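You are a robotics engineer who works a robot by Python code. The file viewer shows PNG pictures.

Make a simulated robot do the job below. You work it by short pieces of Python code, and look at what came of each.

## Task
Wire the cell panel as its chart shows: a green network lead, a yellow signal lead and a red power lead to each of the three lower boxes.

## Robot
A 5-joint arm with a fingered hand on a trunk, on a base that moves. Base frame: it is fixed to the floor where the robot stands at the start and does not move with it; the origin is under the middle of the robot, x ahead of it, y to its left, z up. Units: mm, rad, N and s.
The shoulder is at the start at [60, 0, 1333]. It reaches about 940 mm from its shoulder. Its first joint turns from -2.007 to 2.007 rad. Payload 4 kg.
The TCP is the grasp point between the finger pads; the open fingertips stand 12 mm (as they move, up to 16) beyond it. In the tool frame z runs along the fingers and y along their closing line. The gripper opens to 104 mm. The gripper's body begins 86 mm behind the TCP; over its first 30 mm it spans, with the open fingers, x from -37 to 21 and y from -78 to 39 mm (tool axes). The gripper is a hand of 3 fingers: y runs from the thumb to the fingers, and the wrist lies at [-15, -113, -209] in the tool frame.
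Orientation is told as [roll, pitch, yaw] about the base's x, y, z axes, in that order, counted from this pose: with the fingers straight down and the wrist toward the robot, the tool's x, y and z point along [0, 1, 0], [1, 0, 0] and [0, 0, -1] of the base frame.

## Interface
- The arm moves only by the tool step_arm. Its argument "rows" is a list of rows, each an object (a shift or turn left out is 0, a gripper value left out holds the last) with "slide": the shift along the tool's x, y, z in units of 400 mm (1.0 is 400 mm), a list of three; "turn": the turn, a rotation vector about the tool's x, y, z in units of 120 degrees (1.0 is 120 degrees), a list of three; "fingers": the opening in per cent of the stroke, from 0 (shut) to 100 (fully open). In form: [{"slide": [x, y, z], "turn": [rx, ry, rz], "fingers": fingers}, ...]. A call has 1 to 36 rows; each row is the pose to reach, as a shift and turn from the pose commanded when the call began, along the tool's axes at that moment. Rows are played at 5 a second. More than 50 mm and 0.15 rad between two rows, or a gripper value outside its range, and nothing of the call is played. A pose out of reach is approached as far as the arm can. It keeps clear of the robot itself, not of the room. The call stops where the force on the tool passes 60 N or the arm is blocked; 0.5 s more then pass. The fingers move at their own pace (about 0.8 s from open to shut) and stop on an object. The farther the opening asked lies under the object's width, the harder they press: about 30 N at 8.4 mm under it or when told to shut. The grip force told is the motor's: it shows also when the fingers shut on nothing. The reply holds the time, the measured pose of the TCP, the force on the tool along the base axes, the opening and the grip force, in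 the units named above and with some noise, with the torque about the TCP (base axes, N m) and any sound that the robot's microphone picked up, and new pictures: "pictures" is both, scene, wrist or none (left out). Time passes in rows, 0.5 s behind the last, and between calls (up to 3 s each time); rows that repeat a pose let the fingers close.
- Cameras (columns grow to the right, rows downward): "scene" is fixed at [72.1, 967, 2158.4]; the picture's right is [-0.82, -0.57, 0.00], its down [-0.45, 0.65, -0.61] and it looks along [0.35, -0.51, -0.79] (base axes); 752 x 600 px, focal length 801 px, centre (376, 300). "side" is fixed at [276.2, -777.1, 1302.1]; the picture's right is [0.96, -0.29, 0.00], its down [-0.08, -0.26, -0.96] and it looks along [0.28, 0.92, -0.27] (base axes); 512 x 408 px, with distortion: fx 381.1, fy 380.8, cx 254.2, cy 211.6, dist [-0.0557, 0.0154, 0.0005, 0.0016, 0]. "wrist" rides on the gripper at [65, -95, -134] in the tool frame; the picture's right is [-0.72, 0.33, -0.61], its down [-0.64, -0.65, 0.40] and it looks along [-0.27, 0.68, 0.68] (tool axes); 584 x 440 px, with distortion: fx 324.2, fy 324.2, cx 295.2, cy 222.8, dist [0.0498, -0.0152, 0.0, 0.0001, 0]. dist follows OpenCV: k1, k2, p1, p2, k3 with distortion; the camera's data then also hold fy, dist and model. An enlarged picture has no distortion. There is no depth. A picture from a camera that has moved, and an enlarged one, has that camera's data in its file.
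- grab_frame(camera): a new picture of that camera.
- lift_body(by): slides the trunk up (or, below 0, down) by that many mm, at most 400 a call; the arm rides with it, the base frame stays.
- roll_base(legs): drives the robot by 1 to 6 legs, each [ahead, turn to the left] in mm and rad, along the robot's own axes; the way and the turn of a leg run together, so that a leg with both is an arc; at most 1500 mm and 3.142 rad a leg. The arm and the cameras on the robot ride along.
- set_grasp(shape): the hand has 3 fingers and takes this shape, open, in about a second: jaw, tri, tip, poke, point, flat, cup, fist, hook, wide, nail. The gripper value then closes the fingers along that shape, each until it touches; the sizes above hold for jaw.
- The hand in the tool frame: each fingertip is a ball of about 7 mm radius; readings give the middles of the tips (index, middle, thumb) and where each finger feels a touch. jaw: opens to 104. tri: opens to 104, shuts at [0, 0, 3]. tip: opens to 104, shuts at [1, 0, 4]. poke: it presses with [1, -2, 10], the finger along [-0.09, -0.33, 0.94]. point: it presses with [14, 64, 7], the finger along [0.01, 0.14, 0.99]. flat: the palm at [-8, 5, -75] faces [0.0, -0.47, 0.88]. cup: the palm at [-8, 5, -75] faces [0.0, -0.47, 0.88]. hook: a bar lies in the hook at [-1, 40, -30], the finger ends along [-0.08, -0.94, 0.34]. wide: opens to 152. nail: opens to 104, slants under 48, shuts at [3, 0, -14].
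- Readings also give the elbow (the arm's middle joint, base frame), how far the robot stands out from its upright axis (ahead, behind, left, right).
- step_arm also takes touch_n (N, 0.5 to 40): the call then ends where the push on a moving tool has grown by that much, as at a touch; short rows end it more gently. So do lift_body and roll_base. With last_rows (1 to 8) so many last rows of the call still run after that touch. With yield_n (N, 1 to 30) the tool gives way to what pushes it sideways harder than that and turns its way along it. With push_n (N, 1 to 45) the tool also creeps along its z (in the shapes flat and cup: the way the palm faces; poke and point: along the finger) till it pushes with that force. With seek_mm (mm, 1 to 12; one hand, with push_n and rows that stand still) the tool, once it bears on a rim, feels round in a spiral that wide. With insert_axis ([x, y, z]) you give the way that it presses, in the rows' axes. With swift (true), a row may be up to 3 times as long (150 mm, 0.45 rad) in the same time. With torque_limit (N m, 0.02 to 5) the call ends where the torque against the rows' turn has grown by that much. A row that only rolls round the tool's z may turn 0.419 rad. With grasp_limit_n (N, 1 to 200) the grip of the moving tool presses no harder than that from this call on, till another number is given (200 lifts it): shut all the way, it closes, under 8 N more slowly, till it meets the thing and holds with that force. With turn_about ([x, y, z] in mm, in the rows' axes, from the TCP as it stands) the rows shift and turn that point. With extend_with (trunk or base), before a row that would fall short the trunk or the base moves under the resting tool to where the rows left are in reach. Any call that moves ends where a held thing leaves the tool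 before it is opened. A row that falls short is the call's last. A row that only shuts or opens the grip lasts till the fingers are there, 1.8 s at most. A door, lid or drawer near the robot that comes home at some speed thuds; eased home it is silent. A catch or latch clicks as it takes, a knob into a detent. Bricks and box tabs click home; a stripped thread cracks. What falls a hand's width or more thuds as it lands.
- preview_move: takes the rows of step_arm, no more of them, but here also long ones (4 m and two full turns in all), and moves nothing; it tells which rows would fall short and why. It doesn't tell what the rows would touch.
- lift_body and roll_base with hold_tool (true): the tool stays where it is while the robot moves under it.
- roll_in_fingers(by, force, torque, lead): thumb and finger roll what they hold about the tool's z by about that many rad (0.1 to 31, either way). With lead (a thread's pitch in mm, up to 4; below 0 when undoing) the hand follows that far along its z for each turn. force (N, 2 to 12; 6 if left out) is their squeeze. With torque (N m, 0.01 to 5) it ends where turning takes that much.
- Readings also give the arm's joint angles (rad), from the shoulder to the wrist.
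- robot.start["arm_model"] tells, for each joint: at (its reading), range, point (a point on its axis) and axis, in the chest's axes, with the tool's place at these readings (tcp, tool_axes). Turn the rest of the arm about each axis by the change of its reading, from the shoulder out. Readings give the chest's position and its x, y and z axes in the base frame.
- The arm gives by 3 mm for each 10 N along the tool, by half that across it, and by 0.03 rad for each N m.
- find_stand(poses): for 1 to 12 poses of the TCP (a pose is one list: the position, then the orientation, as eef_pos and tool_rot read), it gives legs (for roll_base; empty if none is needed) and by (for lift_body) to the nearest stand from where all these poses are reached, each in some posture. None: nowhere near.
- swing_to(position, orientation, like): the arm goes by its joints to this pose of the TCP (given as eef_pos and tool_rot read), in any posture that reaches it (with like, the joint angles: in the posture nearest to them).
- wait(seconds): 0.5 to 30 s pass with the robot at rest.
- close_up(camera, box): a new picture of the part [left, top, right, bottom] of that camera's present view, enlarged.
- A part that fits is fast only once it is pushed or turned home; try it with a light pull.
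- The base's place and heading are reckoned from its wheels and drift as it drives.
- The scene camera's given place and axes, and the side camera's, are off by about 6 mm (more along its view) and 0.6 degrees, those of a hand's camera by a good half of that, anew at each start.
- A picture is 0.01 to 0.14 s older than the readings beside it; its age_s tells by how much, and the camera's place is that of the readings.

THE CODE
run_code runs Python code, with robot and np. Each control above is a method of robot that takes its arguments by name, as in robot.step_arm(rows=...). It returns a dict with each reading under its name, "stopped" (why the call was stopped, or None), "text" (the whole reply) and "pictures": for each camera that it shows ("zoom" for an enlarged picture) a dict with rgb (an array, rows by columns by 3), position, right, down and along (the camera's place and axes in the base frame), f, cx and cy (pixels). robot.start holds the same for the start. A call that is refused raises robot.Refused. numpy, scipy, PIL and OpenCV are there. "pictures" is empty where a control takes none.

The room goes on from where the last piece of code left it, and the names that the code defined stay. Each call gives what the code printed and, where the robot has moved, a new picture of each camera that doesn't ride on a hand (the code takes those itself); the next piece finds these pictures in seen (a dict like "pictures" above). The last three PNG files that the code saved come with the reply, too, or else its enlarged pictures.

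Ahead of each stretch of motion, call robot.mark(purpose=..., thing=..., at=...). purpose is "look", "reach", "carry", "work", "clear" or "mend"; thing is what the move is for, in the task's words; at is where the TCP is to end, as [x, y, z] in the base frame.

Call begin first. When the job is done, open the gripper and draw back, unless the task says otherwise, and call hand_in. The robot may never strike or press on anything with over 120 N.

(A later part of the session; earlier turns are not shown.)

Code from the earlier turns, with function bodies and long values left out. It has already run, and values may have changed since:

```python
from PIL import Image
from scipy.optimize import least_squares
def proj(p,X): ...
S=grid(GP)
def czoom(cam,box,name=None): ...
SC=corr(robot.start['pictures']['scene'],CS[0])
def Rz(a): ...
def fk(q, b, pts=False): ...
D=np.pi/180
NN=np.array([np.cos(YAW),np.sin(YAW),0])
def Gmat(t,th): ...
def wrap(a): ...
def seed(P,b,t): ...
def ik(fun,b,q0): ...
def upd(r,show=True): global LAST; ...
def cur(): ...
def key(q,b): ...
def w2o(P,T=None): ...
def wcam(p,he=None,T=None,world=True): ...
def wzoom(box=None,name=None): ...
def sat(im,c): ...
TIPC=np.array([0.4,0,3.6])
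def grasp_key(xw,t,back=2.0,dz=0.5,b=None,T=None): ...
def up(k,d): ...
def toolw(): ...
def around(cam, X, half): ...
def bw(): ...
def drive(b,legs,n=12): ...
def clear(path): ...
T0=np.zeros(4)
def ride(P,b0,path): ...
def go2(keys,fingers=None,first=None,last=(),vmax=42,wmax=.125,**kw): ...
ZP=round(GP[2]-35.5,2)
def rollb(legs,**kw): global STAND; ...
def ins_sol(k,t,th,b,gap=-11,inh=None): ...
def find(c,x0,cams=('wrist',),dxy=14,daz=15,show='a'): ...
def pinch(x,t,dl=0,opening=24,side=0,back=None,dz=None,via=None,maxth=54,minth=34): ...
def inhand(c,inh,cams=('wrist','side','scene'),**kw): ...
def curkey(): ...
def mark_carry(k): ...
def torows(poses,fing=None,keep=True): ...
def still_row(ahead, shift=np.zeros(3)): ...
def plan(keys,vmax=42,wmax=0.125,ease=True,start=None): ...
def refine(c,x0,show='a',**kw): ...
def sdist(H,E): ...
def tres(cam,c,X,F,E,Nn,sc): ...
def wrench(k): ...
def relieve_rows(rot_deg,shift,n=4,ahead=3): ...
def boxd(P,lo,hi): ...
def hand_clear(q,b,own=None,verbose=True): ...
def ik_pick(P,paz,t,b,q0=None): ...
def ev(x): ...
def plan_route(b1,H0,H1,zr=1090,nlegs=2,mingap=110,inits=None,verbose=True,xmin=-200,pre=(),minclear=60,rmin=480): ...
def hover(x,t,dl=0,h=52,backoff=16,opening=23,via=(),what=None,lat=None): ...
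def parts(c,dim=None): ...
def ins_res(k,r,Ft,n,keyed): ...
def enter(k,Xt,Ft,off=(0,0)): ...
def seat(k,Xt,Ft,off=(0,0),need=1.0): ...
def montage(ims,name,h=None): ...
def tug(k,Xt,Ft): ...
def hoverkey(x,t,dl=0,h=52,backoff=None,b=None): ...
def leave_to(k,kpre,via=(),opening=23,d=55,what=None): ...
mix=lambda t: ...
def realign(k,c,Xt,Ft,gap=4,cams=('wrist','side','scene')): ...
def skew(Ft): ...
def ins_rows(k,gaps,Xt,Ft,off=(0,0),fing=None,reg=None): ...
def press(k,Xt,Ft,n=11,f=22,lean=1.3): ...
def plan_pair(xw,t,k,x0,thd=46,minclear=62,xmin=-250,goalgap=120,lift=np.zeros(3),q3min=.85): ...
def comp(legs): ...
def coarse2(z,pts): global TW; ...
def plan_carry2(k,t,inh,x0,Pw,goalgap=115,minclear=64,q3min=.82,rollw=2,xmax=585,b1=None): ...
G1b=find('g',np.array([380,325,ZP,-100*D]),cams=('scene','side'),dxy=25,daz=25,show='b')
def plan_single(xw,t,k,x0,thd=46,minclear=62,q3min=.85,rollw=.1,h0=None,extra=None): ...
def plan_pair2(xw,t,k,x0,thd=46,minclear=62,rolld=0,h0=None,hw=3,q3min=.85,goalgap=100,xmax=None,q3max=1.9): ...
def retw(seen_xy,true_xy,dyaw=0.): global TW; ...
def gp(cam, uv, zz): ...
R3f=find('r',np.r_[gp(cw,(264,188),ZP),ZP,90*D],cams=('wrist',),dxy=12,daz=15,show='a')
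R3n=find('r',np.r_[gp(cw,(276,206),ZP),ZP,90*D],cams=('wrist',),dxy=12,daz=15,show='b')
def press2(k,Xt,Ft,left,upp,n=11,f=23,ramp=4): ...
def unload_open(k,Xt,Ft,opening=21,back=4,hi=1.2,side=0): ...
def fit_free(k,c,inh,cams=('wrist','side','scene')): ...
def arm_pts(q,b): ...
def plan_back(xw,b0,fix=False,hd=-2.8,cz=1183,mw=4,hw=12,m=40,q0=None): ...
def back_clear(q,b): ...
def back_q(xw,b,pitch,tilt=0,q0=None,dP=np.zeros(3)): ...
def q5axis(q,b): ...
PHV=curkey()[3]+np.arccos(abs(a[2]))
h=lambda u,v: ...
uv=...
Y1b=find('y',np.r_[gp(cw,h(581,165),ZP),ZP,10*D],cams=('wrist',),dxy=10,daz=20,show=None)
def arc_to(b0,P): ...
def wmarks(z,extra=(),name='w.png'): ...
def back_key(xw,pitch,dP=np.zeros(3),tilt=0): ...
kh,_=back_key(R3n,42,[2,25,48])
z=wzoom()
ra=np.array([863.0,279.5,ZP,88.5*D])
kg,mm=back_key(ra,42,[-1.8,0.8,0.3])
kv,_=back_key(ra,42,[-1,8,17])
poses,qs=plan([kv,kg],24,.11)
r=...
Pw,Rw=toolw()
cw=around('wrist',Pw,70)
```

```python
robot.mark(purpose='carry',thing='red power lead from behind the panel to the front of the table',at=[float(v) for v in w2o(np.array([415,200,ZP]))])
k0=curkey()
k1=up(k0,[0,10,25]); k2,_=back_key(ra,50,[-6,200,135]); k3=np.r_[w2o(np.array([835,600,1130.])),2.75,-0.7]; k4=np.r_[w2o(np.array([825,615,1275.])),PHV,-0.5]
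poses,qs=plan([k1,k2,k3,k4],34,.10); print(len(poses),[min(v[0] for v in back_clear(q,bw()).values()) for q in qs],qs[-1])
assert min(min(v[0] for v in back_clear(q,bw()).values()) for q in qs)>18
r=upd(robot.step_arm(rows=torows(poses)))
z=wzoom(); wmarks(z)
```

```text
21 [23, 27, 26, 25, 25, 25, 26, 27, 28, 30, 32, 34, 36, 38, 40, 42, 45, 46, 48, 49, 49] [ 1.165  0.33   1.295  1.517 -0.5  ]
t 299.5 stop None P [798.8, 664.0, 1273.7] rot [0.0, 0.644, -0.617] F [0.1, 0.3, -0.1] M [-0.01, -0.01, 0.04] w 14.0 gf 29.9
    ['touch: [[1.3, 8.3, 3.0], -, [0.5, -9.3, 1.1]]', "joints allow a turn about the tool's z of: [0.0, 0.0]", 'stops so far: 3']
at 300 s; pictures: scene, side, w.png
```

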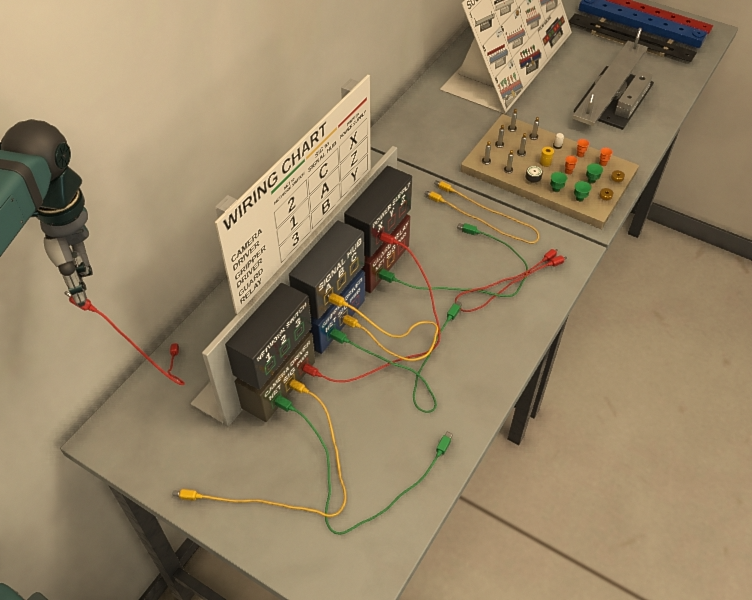

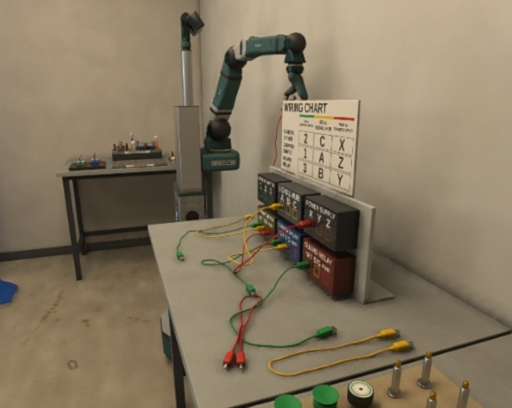

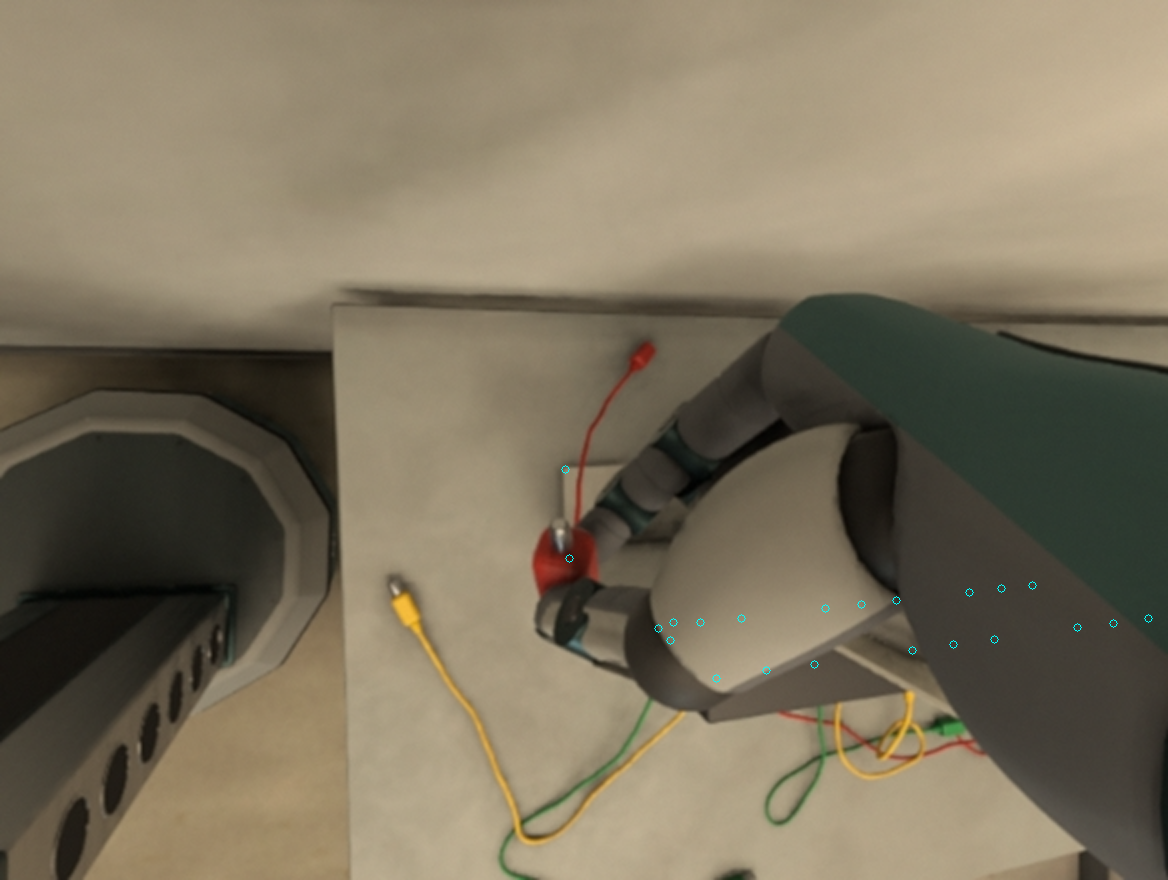

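```python
k5=np.r_[w2o(np.array([822,672,1300.])),PHV,-0.25]
poses,qs=plan([k5],30,.1); print(qs[-1])
r=upd(robot.step_arm(rows=torows(poses)))
r=upd(robot.lift_body(by=165))
print(toolw()[0])
```

```text
[ 1.142  0.163  1.447  1.532 -0.25 ]
t 301.6 stop None P [794.1, 720.0, 1301.5] rot [-0.004, 0.642, -0.84] F [0.7, 0.6, -0.2] M [0.0, -0.01, -0.01] w 13.8 gf 30.1
    ['touch: [[1.5, 7.0, 3.5], -, [0.9, -9.2, 1.5]]', "joints allow a turn about the tool's z of: [0.0, 0.0]", 'stops so far: 3']
t 304.3 stop None P [795.0, 718.8, 1465.5] rot [0.0, 0.644, -0.84] F [0.2, 0.5, -0.6] M [0.0, 0.02, 0.02] w 13.8 gf 30.2
    ['touch: [[0.8, 6.8, 2.4], -, [0.7, -9.6, 0.8]]', 'stops so far: 3']
[ 823.033  670.492 1465.832]
at 304 s; pictures: scene, side
```

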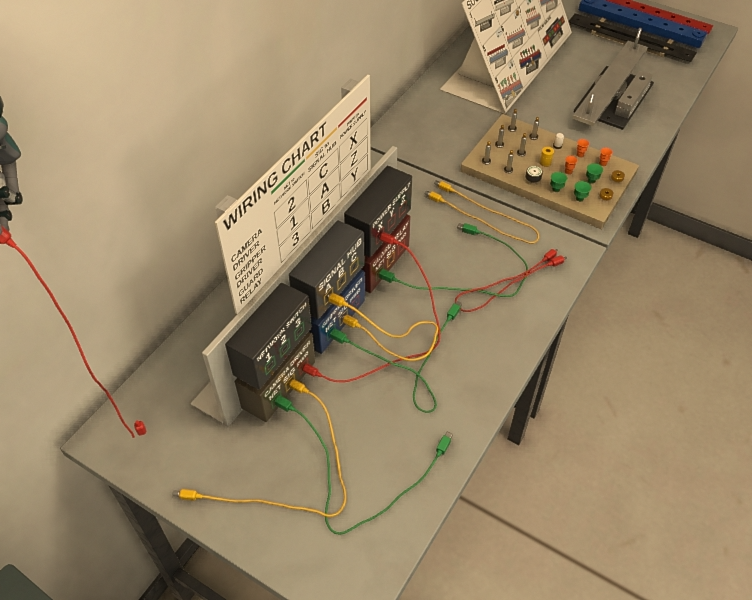

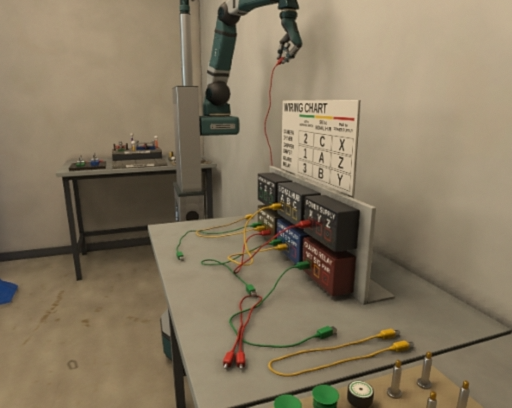

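```python
c=czoom('scene',[90,380,190,460]); z=wzoom(); cw=wcam(z)
m=sat(z['rgb'],'r')>.5
montage([c['rgb'],z['rgb']],'a',h=600)
for zz in(860,900,950,1000): print(zz,gp(SC,(140,428),zz))
```

```text
860 [849.6 603.5]
900 [825.8 614.5]
950 [796.  628.1]
1000 [766.2 641.8]
at 308 s; pictures: a.png
```

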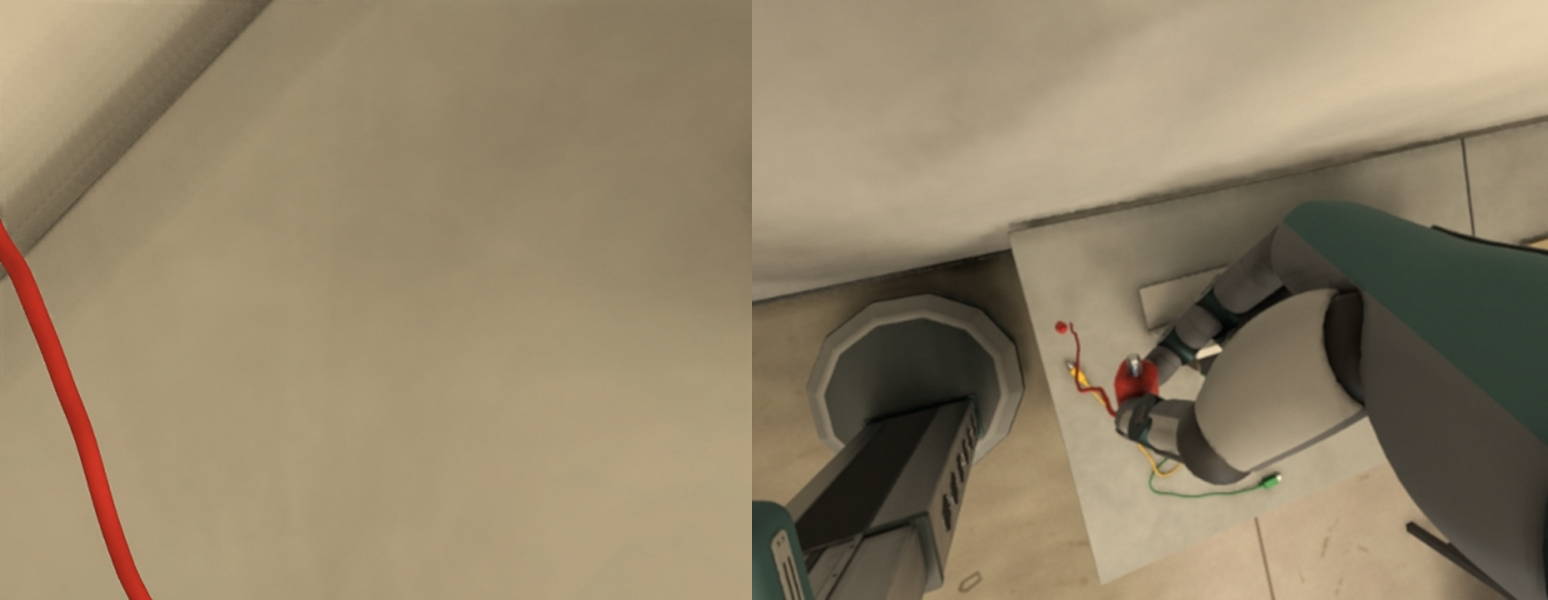

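```python
r=rollb([[-470,0.0]]); print(toolw()[0],cur()[2])
```

```text
t 314.4 stop None P [315.7, 695.7, 1466.1] rot [-0.002, 0.645, -0.834] F [0.1, -0.4, -0.5] M [-0.01, -0.04, 0.0] w 12.8 gf 30.1
    ['touch: [[1.0, 5.9, 3.2], -, [1.1, -9.8, 2.0]]', 'stops so far: 3']
planned [ 123.209 1054.009   -0.014 1346.6  ] got [ 110.982 1051.904   -0.009 1348.7  ] err [-12.227  -2.105   0.006   2.1  ]
[ 343.233  677.826 1466.432] [ 1.145  0.168  1.438  1.534 -0.257]
at 315 s; pictures: scene, side
```

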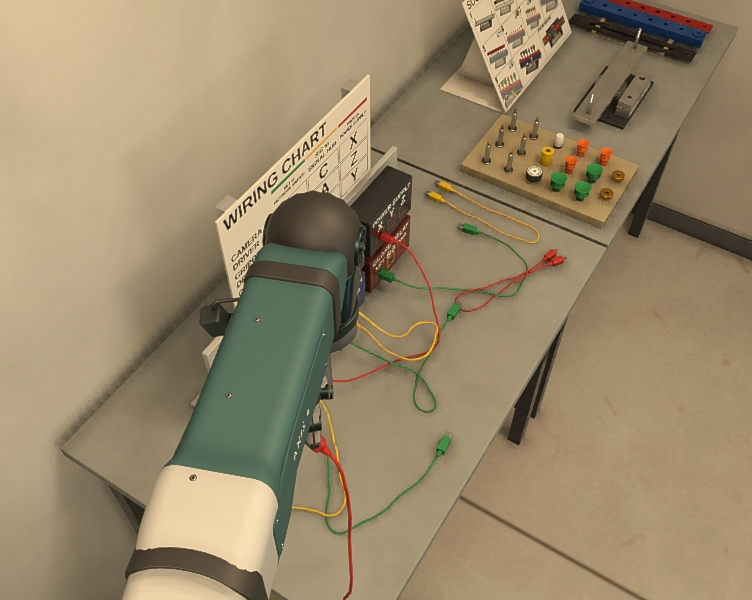

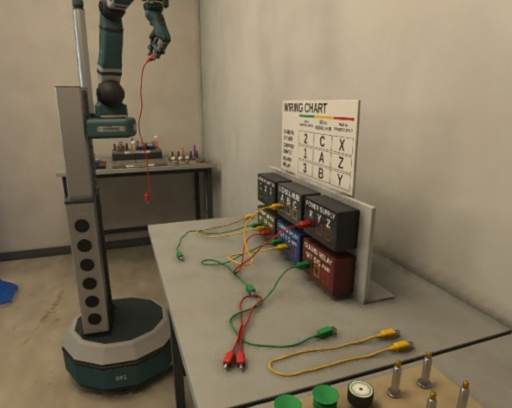

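```python
G1b=find('g',G1b,cams=('scene','side'),dxy=8,daz=5,show=None); print(G1b/[1,1,1,D])
for bb in [(-58,727),(-40,715),(-20,700),(-80,745),(-60,700),(-40,690)]:
    b0=bw(); hd=np.arctan2(bb[1]-b0[1],bb[0]-b0[0]); b=np.r_[bb,hd,1183]
    kg,th,e,qg=grasp_key(G1b,'A',b=b,T=T0); print(bb,round(hd,2),'th',round(th/D,1),qg,'clear',clear(drive(np.r_[b0[:2],hd,1183],[[np.hypot(*(b[:2]-b0[:2])),0]])).round())
```

```text
g [373.596 315.066 858.319] az -83.3 med 0.09 rms 0.7 [62, 43]
   score 0.69 moved [ 0. -0.]
[373.596 315.066 858.319 -83.265]
(-58, 727) -2.05 th 43.3 [-1.43   0.911  2.006 -0.725 -1.002] clear 101.0
(-40, 715) -1.99 th 43.5 [-1.369  0.89   2.09  -0.791 -1.006] clear 86.0
(-20, 700) -1.93 th 43.6 [-1.304  0.87   2.183 -0.865 -1.007] clear 68.0
(-80, 745) -2.13 th 43.5 [-1.505  0.947  1.89  -0.649 -1.006] clear 120.0
(-60, 700) -2.02 th 39.5 [-1.439  0.879  2.044 -0.688 -0.941] clear 94.0
(-40, 690) -1.97 th 40.1 [-1.377  0.859  2.131 -0.761 -0.95 ] clear 79.0
at 318 s; pictures: 1168_zoom.png, 1169_zoom.png
```

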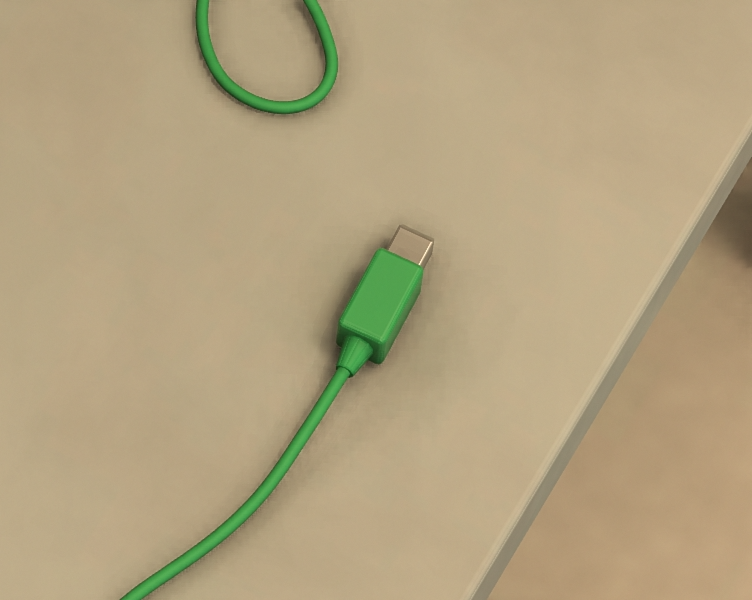

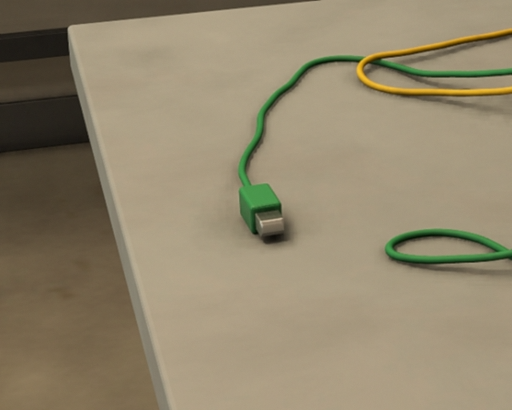

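```python
BT=np.array([-27,730]); b0=bw(); hd=np.arctan2(BT[1]-b0[1],BT[0]-b0[0])
r=rollb([[0,hd-b0[2]]],hold_tool=True); print(toolw()[0],cur()[2])
if not r['stopped']:
    r=rollb([arc_to(bw(),BT)]); print(toolw()[0])
z=wzoom(); wmarks(z,[G1b,Y1b])
```

```text
t 338.1 stop None P [298.1, 684.2, 1466.1] rot [-0.001, 0.642, -0.889] F [-0.5, -0.3, 0.5] M [-0.03, 0.0, -0.01] w 12.8 gf 29.9
    ['touch: [[1.5, 5.8, 3.2], -, [2.2, -11.0, 2.2]]', 'stops so far: 3']
planned [ 110.982 1051.904   -1.976 1348.7  ] got [ 113.295 1050.454   -2.027 1347.4  ] err [ 2.313 -1.45  -0.051 -1.3  ]
[ 324.939  667.465 1466.432] [-1.045  0.152  1.459  1.529 -0.03 ]
t 341.0 stop None P [210.1, 382.9, 1465.9] rot [0.0, 0.641, -0.799] F [-0.9, 0.0, -0.9] M [0.02, -0.05, 0.0] w 12.9 gf 30.3
    ['touch: [[-0.4, 5.3, 3.1], -, [-1.3, -9.9, 1.5]]', 'stops so far: 3']
planned [ -27.    730.     -1.94 1347.4 ] got [ -27.526  737.552   -1.939 1347.   ] err [-0.526  7.552  0.001 -0.4  ]
[ 218.014  372.351 1466.232]
at 341 s; pictures: scene, side, w.png
```

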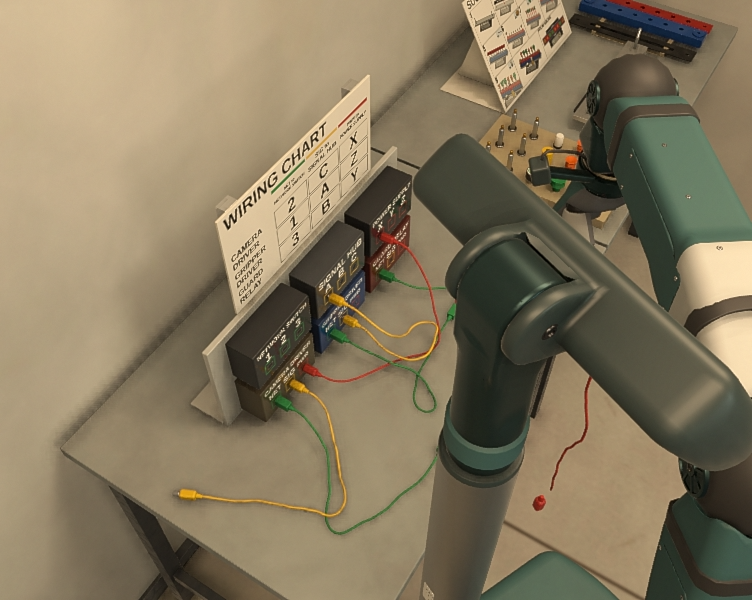

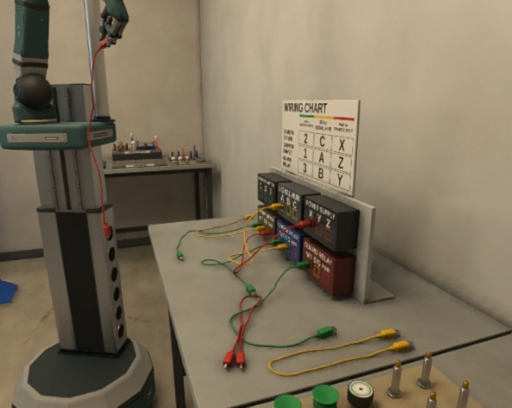

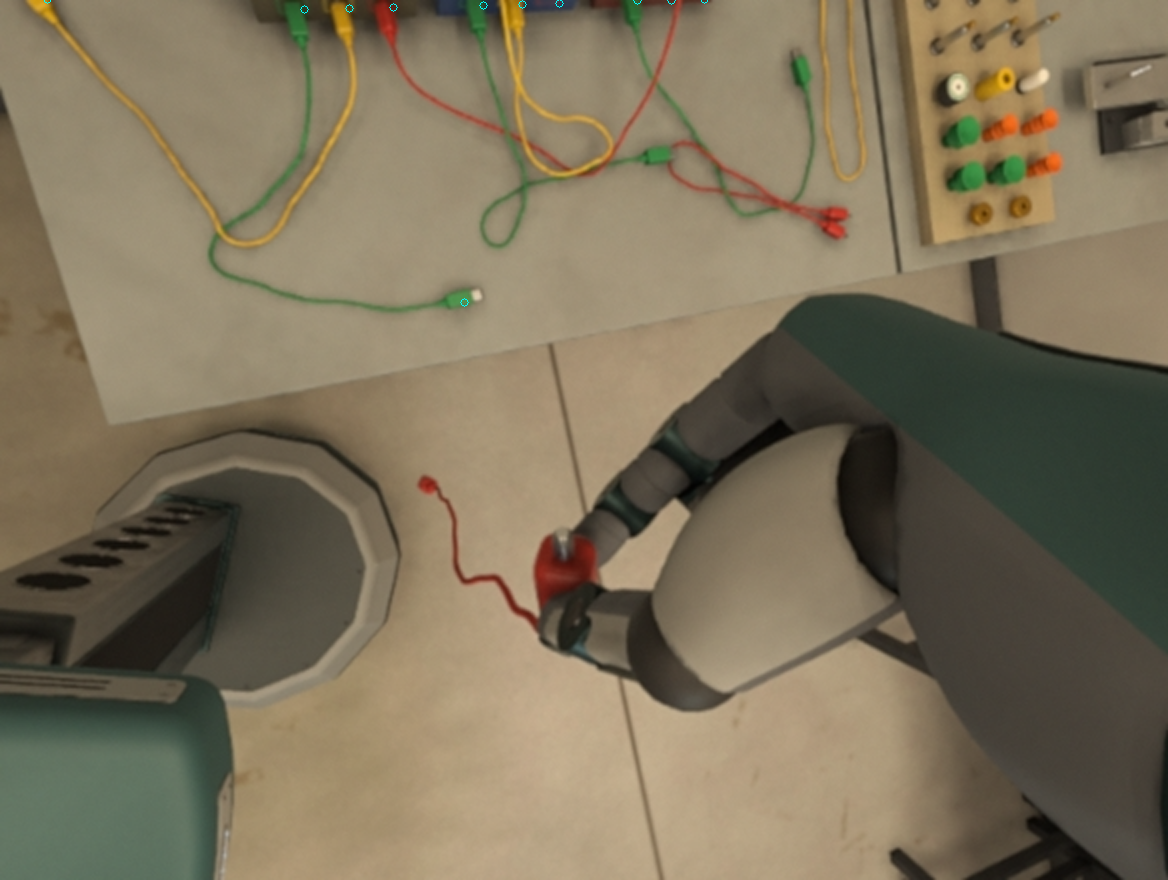

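```python
coarse2(z,[(G1b[:3],h(459,298)),(S['cN']-14.6*NN,h(297,20)),(S['gN']-14.6*NN,h(477,17)),(S['cS']-14.6*NN,h(343,20)),(S['cP']-14.6*NN,h(385,20))]); print(bw())
def kw_(P,phi,q5): return np.r_[w2o(np.array(P,float)),phi,q5]
def lay_key(P,pitch=42):
    q,e=ik(lambda p,r:np.r_[p+r@TIPC-np.array(P),100*r[2,1],100*(r[2,2]+np.sin(pitch*D))],bw(),np.r_[seed(P,bw(),'A')[:4],-1.05]); R_=fk(q,bw())[1]
    print('tip az',round(np.arctan2(-R_[1,2],-R_[0,2])/D,1),q,round(e,2)); return key(q,cur()[3])
kH=lay_key([435,185,ZP+3]); print(kH)
kA=kw_([382,305,1445],2.5,-0.95)
poses,qs=plan([kA],26,.07); print(len(poses),qs[-1])
r=upd(robot.step_arm(rows=torows(poses)))
```

```text
coarse [-3.465 -6.658 -0.008] 0.7388996111698987
[ -28.544  733.144   -1.947 1347.   ]
tip az 91.3 [-1.191  1.508  1.256 -0.629 -1.074] 0.0
[442.938 220.321 864.326   2.135  -1.074]
21 [-1.271  0.188  1.546  0.766 -0.95 ]
t 350.3 stop None P [382.4, 334.4, 1444.9] rot [-0.516, 0.206, 0.12] F [0.0, -2.0, -0.1] M [0.02, 0.0, -0.03] w 12.7 gf 29.7
    ['touch: [[1.2, 6.5, 2.9], -, [1.0, -9.9, 1.8]]', "joints allow a turn about the tool's z of: [0.0, 0.0]", 'stops so far: 3']
at 350 s; pictures: scene, side
```

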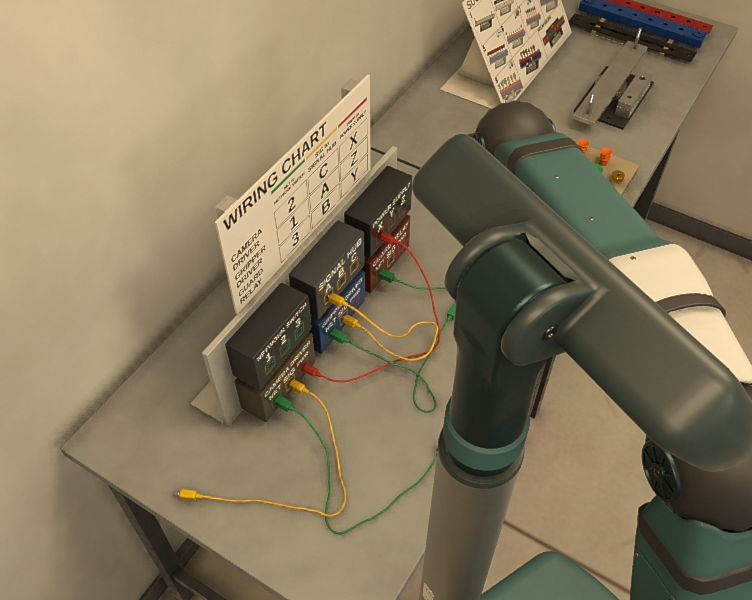

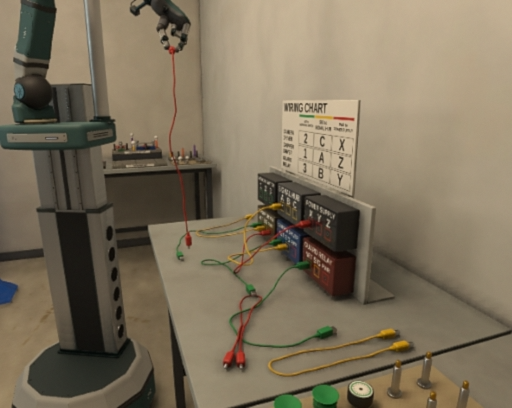

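```python
def lowred(c,mask=None):
    m=(sat(c['rgb'],'r')>.5).astype(np.uint8); return m
T=[]
for i in range(8):
    c=czoom('side',[140,190,240,270]); m=lowred(c); ys,xs=np.nonzero(m[:, :380]); 
    if len(ys): j=ys>ys.max()-40; uv=(xs[j].mean(),ys.max()); 
    T.append(uv)
print(np.round(T)); z=wzoom(); montage([c['rgb'],z['rgb']],'a',h=600)
for y in(200,250,300):
    s=least_squares(lambda p:proj(c,np.array([[p[0],y,p[1]]]))[0]-np.array(T[-1]),[380,880]); print(y,s.x)
```

```text
[[216. 260.]
 [212. 267.]
 [229. 286.]
 [247. 293.]
 [243. 283.]
 [224. 266.]
 [214. 261.]
 [222. 279.]]
200 [373.723 935.989]
250 [378.43  917.259]
300 [383.138 898.529]
at 356 s; pictures: a.png
```

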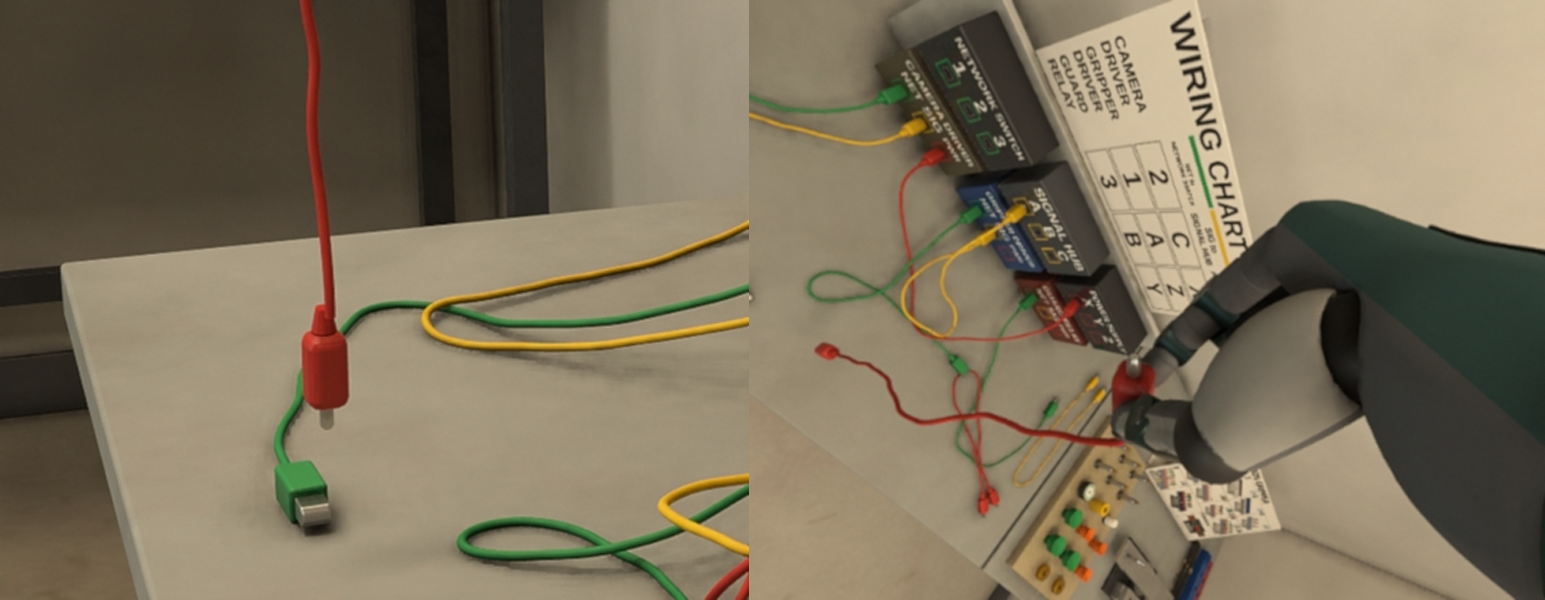

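```python
keys=[kw_([380,282,1393],2.46,-0.97),kw_([378,165,1275],2.35,-1.0),kw_([382,50,1152],2.2,-1.05),kw_([418,32,1068],2.14,-1.07),kw_([438,100,955],2.135,-1.074),up(kH,[0,-8,16])]
poses,qs=plan(keys,30,.1); print(len(poses),qs[:,2].min()); assert len(poses)<=36
r=upd(robot.step_arm(rows=torows(poses)))
Pw,Rw=toolw(); c1=around('side',Pw,150); z=wzoom(); montage([c1['rgb'],z['rgb']],'a',h=600)
```

```text
27 1.0836574164914574
t 365.9 stop None P [443.9, 212.5, 879.1] rot [-0.838, 0.0, 0.085] F [0.3, -0.2, 0.0] M [0.0, 0.01, -0.02] w 12.4 gf 30.0
    ['touch: [[1.0, 7.7, 3.4], -, [1.2, -8.4, 2.2]]', "joints allow a turn about the tool's z of: [0.0, 0.0]", 'stops so far: 3']
at 366 s; pictures: scene, side, a.png
```

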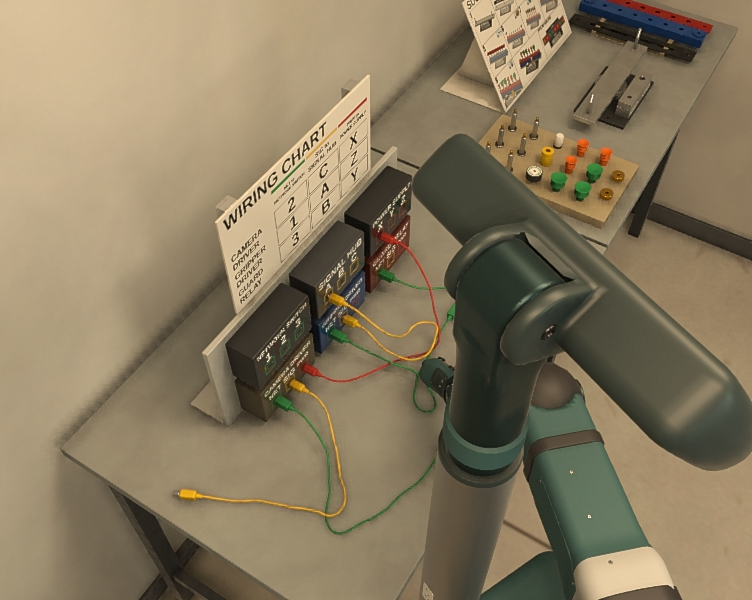

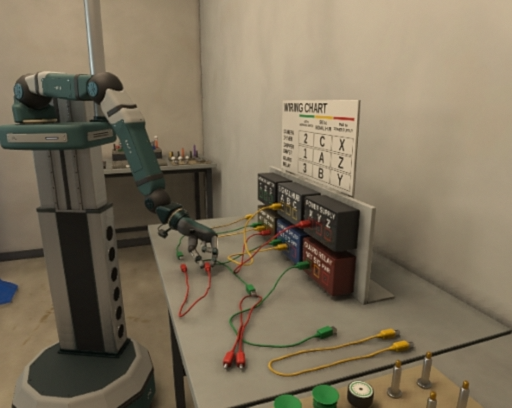

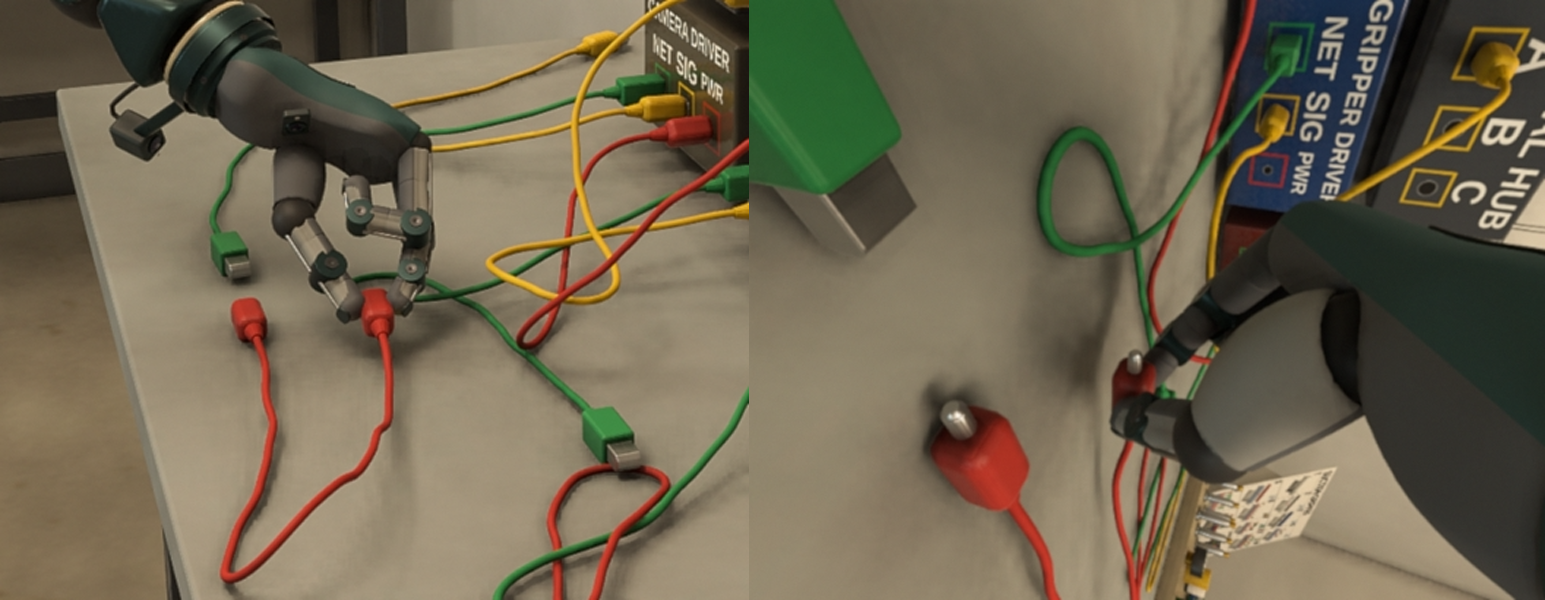

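```python
poses,qs=plan([up(kH,[2,2,-0.5])],7,.1)
r=upd(robot.step_arm(rows=torows(poses),touch_n=2.5))
robot.mark(purpose='clear',thing='red power lead laid down on the table',at=[float(v) for v in curkey()[:3]+[0,0,45]])
for dl in(-2,0,2):
    kg,th,e,qg=grasp_key(G1b+[0,0,0,dl*D],'A',dz=2); print(dl,th/D,qg)
kpre=hoverkey(G1b,'A',0)
k0=curkey(); R0=cur()[1]
poses,qs=plan([up(k0,-R0[:,2]*12+[0,0,14]),up(k0,-R0[:,2]*45+[0,0,30]),kpre],40,.12)
rows=[dict(still_row(0),fingers=23.)]+torows(poses,22,keep=False)
r=upd(robot.step_arm(rows=rows,grasp_limit_n=200))
robot.mark(purpose='reach',thing='green network lead of the camera driver, free plug',at=[float(v) for v in w2o(G1b[:3])])
ga=find('g',G1b,cams=('wrist',),dxy=8,daz=5,show=None); ga=refine('g',ga); print(ga/[1,1,1,D])
```

```text
t 367.4 stop None P [443.6, 221.8, 864.5] rot [-0.839, -0.003, 0.097] F [0.1, -0.4, 0.8] M [0.0, -0.01, 0.04] w 12.4 gf 29.8
    ['touch: [[1.5, 6.7, 3.7], -, [0.2, -9.1, 1.9]]', "joints allow a turn about the tool's z of: [0.0, 0.0]", 'stops so far: 3']
-2 44.03452173789979 [-1.284  1.372  1.764 -0.953 -1.014]
0 47.78547476395662 [-1.288  1.397  1.764 -1.023 -1.071]
2 52.089071221037415 [-1.291  1.428  1.758 -1.103 -1.133]
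theta 47.8 q [-1.288  1.397  1.764 -1.023 -1.071] 0.0
t 369.5 stop None P [367.6, 363.8, 914.6] rot [-0.834, -0.002, 0.207] F [-0.1, 0.7, -0.1] M [-0.05, -0.02, -0.01] w 20.4 gf 0.0
    ["joints allow a turn about the tool's z of: [0.0, 0.0]", 'stops so far: 3']
g [371.925 314.366 858.621] az -83.4 med 0.03 rms 0.06 [59]
   score 0.93 moved [-1.7 -0.7]
wrist fit: d [ 0. -0.] az -83.5 sd [0.08 0.16] n 59
[371.942 314.336 858.621 -83.47 ]
at 370 s; pictures: scene, side, a.png
```

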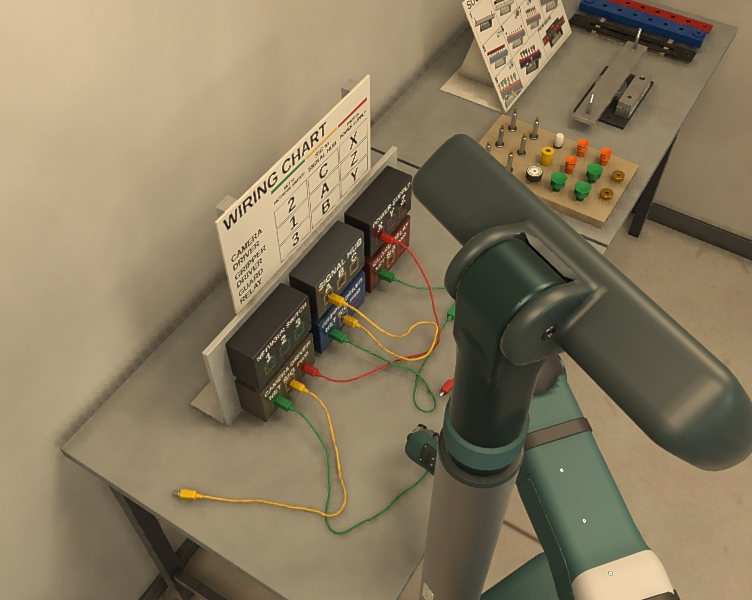

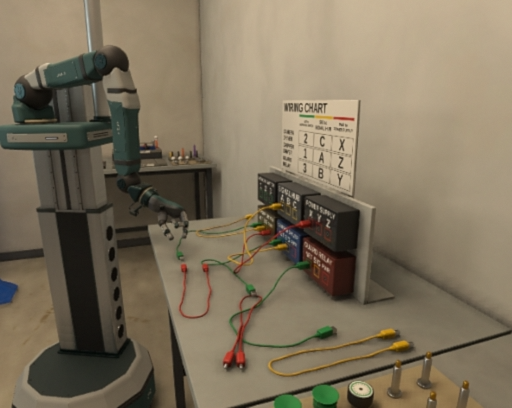

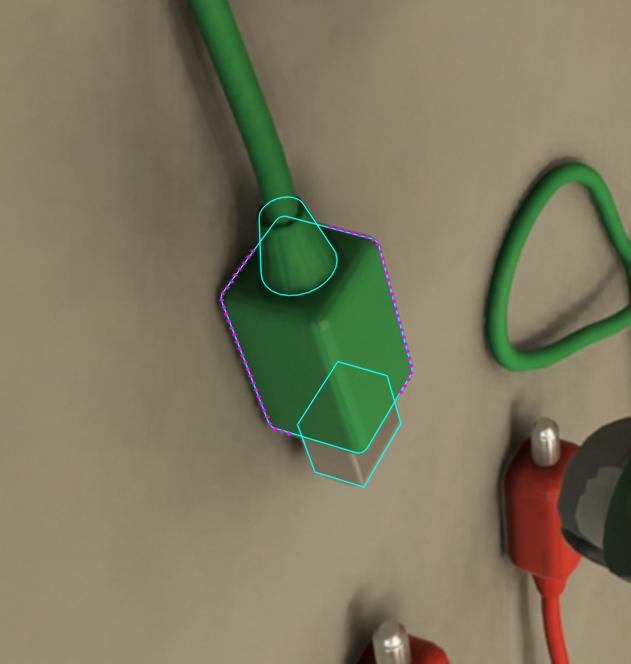

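```python
inh=pinch(ga,'A',dl=0,opening=23,side=-0.5,back=3.5,dz=1.9)
Xt,Ft=inhand('g',inh,cams=('wrist','side'))
print(bw())
for bb in [(40,-170,-0.7),(30,-200,-0.7),(20,-230,-0.7)]:
    for cz in(1347,1250):
        b=np.r_[bb,cz]; ki,qi,e2,ro=ins_sol('2','A',None,b,inh=(Xt,Ft)); print(b,round(ro/D,1),qi,round(e2,2),clear(b[None]).round(),hand_clear(qi,b))
```

```text
theta 47.4
down: F [-0.4, -0.5, 0.2] touch None err [0.9 0.8 2.3] None
shut: F [0.4, -0.3, -0.8] gf 30.3 w 7.3 touch [[1.0, 6.1, 4.6], None, [-0.3, -9.0, 3.0]] [[1.2, 9.3, 4.4], [-8.8, -2.6, -51.4], [0.2, -14.7, 3.3]]
in hand [-0.14 -1.8   7.8 ] d roll,yaw,pitch [-3.4 -0.  -1.6] sd [0.28 0.4  0.58] [1.  0.7 0.7] shift [0.4 0.9] n [(27, 0), (37, 1)] p_tool [-0.696 -0.     0.718] tip [-18.5  -1.8  26.8]
[ -27.939  733.201   -1.947 1347.5  ]
[  40.  -170.    -0.7 1347. ] -7.1 [-1.545  1.416  0.811 -0.018 -1.099] 0.0 49.0 {'boxes': (10, 0)}
[  40.  -170.    -0.7 1250. ] -7.1 [-1.545  1.191  0.967  0.05  -1.099] 0.0 49.0 {'boxes': (10, 0)}
[  30.  -200.    -0.7 1347. ] -5.5 [-1.558  1.593  0.454  0.142 -1.075] 0.0 55.0 {'boxes': (10, 0)}
[  30.  -200.    -0.7 1250. ] -5.5 [-1.559  1.314  0.727  0.148 -1.075] 0.0 55.0 {'boxes': (10, 0)}
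[  20.  -230.    -0.7 1347. ] 21.3 [-1.562  1.82   0.215 -0.227 -0.773] 2.62 65.0 {'boxes': (11, 5)}
[  20.  -230.    -0.7 1250. ] -2.3 [-1.571  1.583  0.215  0.343 -1.038] 0.19 65.0 {'boxes': (11, 0)}
at 372 s; pictures: scene, side, a.png
```

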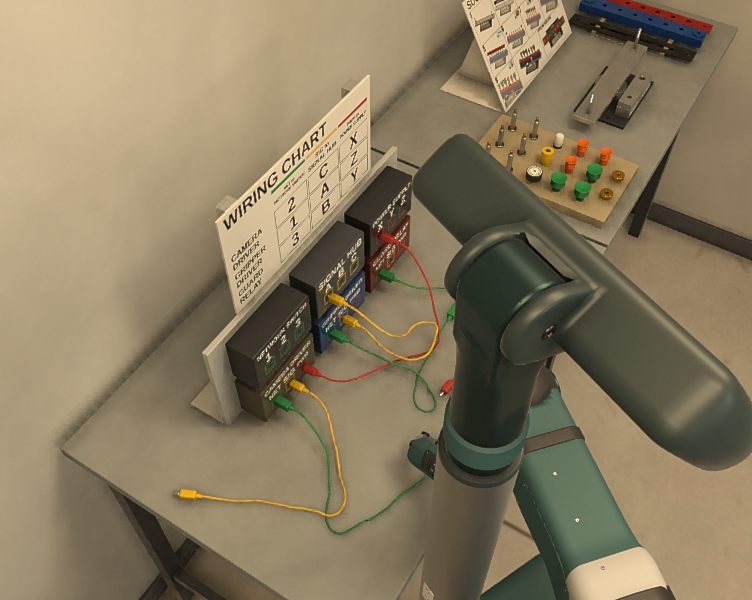

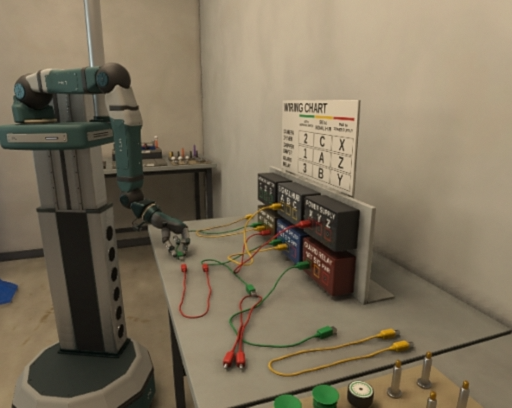

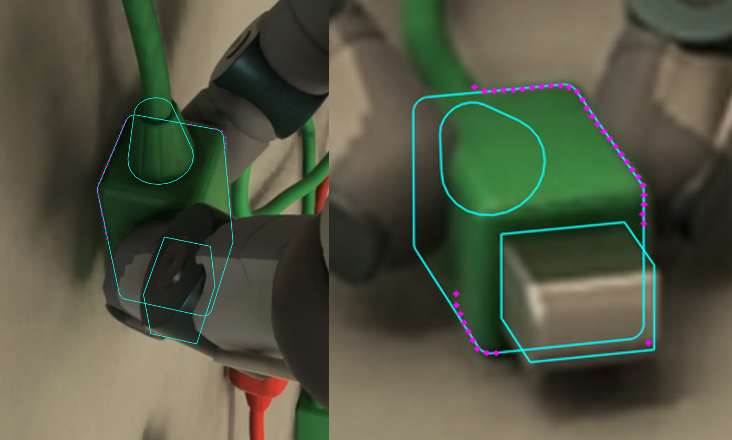

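```python
Xt,Ft=Xt,Gmat('A',46*D).T.copy()
def plan_ride(k,t,inh,x0,H0,anchor,zr=1060,cz=1200,minclear=55,q3min=.75,rolld=0,rollw=2,xmax=560,tether=400,goalgap=140,b1=None,H1=None):
    b1=bw().copy() if b1 is None else b1.copy(); b1[3]=cz
    def ev(x):
        p2=drive(b1,x[2:].reshape(-1,2),8); ki,qi,e2,ro=ins_sol(k,t,None,p2[-1],inh=inh); return p2,qi,ro,ride(np.r_[x[:2],zr],b1,p2),e2
    def f(x):
        p2,qi,ro,hp,e=ev(x); l=x[2:].reshape(-1,2); goal=S[k]-goalgap*NN if H1 is None else H1
        d=x[:2]-(b1[:2]+60*np.array([np.cos(b1[2]),np.sin(b1[2])])); j=wrap(np.arctan2(d[1],d[0])-b1[2])
        Lh=np.linalg.norm(np.diff(hp,axis=0),axis=1).sum()+np.linalg.norm(hp[0,:2]-H0[:2])+np.linalg.norm(hp[-1,:2]-goal[:2])
        return np.r_[(ro/D-rolld)*rollw,max(0,minclear-clear(p2[1:]))/1.5,max(0,q3min-qi[2])*30,max(0,abs(qi[0])-1.8)*50,max(0,abs(j)-1.8)*50,max(0,480-np.hypot(*d))/10,max(0,np.hypot(*d)-780)/10,np.sqrt(Lh/100),max(0,hp[:,0].max()-xmax)/10,
                     0 if anchor is None else max(0,np.linalg.norm(hp-anchor,axis=1).max()-tether)/10,e,np.sqrt(abs(l[:,0]).sum()/400+abs(l[:,1]).sum()),max(0,-270-p2[:,0].min())/30]
    x=least_squares(f,np.array(x0,float),x_scale=[100,100]+[100,.2]*(len(x0)//2-1),diff_step=1e-3,max_nfev=60).x; p2,qi,ro,hp,e=ev(x)
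    print('legs',x[2:],'roll',round(ro/D,2),'qi',qi,'b2',p2[-1],'clear',clear(p2).round(),'xmin',p2[:,0].min().round(),'\nhand',hp[::2,:2].round(0).tolist(),hand_clear(qi,p2[-1]))
    return x[2:].reshape(-1,2),hp[0]
Pw=toolw()[0]
legs,Hr=plan_ride('2','A',(Xt,Ft),[520,520,1000,1.1],Pw,S['cN']-45*NN)
legs2,Hr2=plan_ride('2','A',(Xt,Ft),[480,450,500,0.2,550,1.2],Pw,S['cN']-45*NN)
```

```text
legs [978.842   0.875] roll -0.2 qi [-1.935  1.508  0.215  0.434 -1.054] b2 [  30.329 -212.902   -1.072 1200.   ] clear 55.0 xmin -105.0 
hand [[561.0, 534.0], [525.0, 431.0], [514.0, 322.0], [525.0, 214.0], [561.0, 111.0]] {'boxes': (11, 0)}
legs [296.811  -0.099 774.461   1.469] roll -0.36 qi [-1.45   1.244  0.73   0.191 -1.05 ] b2 [  30.685 -220.114   -0.577 1200.   ] clear 54.0 xmin -207.0 
hand [[463.0, 539.0], [430.0, 458.0], [395.0, 378.0], [358.0, 299.0], [319.0, 221.0], [319.0, 221.0], [319.0, 222.0], [319.0, 222.0], [319.0, 222.0]] {'boxes': (10, 0)}
at 372 s; pictures: none, as the robot has not moved
```

```python
legs,Hr=plan_ride('2','A',(Xt,Ft),[540,520,300,-0.3,800,1.65],Pw,S['cN']-45*NN,tether=290,xmax=560)
legs2,Hr2=plan_ride('2','A',(Xt,Ft),[540,520,100,-0.45,1050,1.8],Pw,S['cN']-45*NN,tether=270,xmax=560)
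```

```text
legs [217.59   -0.133 834.98    1.418] roll -0.71 qi [-1.531  1.249  0.718  0.202 -1.054] b2 [  31.465 -214.681   -0.661 1200.   ] clear 53.0 xmin -196.0 
hand [[567.0, 521.0], [538.0, 451.0], [508.0, 382.0], [475.0, 314.0], [440.0, 247.0], [438.0, 264.0], [430.0, 279.0], [418.0, 290.0], [403.0, 296.0]] {'boxes': (10, 0)}
legs [   4.314   -0.368 1055.329    1.619] roll -0.89 qi [-1.564  1.25   0.713  0.207 -1.057] b2 [  31.748 -212.222   -0.696 1200.   ] clear 53.0 xmin -201.0 
hand [[570.0, 493.0], [545.0, 438.0], [515.0, 386.0], [481.0, 336.0], [441.0, 290.0], [441.0, 287.0], [443.0, 284.0], [445.0, 281.0], [448.0, 280.0]] {'boxes': (10, 0)}
at 372 s; pictures: none, as the robot has not moved
```

```python
mark_carry('2')
k0=curkey(); Hr=np.array([555,510,1060.])
r=go2([up(k0,[0,4,40]),np.r_[w2o(np.array([440,420,1010.])),k0[3:]],np.r_[w2o(Hr),k0[3:]]],vmax=40,grasp_limit_n=12)
assert not r['stopped']
r=upd(robot.lift_body(by=-150,hold_tool=True))
Xt,Ft=inhand('g',(Xt,Ft),cams=('wrist','side','scene'))
legs=plan_carry2('2','A',(Xt,Ft),legs.ravel(),toolw()[0],goalgap=230,minclear=54,q3min=.68,rollw=3)
```

```text
t 374.7 stop None P [538.6, 550.0, 1057.0] rot [-0.828, 0.001, 0.613] F [0.5, -0.1, -0.1] M [-0.01, 0.0, 0.01] w 9.2 gf 11.9
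    ['touch: [[1.3, 6.9, 4.6], -, [3.0, -9.1, 3.2]]', "joints allow a turn about the tool's z of: [0.0, 0.0]", 'stops so far: 3']
t 377.6 stop None P [538.9, 550.5, 1057.5] rot [-0.828, 0.001, 0.613] F [-0.1, -0.4, -0.5] M [0.03, 0.02, 0.02] w 9.6 gf 11.8
    ['touch: [[0.7, 7.2, 3.9], -, [-0.4, -8.5, 3.5]]', 'stops so far: 3']
in hand [ 0.47 -0.89  8.31] d roll,yaw,pitch [-0.5  1.4  1. ] sd [0.25 0.34 0.52] [0.8 1.1 0.5] shift [ 0.4  0.2 -0.6  0.2] n [(30, 0), (37, 17), (4, 22)] p_tool [-0.682  0.024  0.731] tip [-17.5  -0.3  27.6]
legs [590.327   0.371 396.752   0.937] roll -0.03 qi [-1.486  1.118  0.983  0.041 -1.053] b2 [  32.92  -184.866   -0.638 1198.   ] clear 54.0 xmin -138.0 hand [[554.0, 510.0], [525.0, 425.0], [503.0, 338.0], [490.0, 249.0], [485.0, 160.0], [478.0, 206.0], [461.0, 249.0], [434.0, 288.0], [399.0, 319.0]] {'boxes': (11, 0)}
at 378 s; pictures: scene, side, a.png
```

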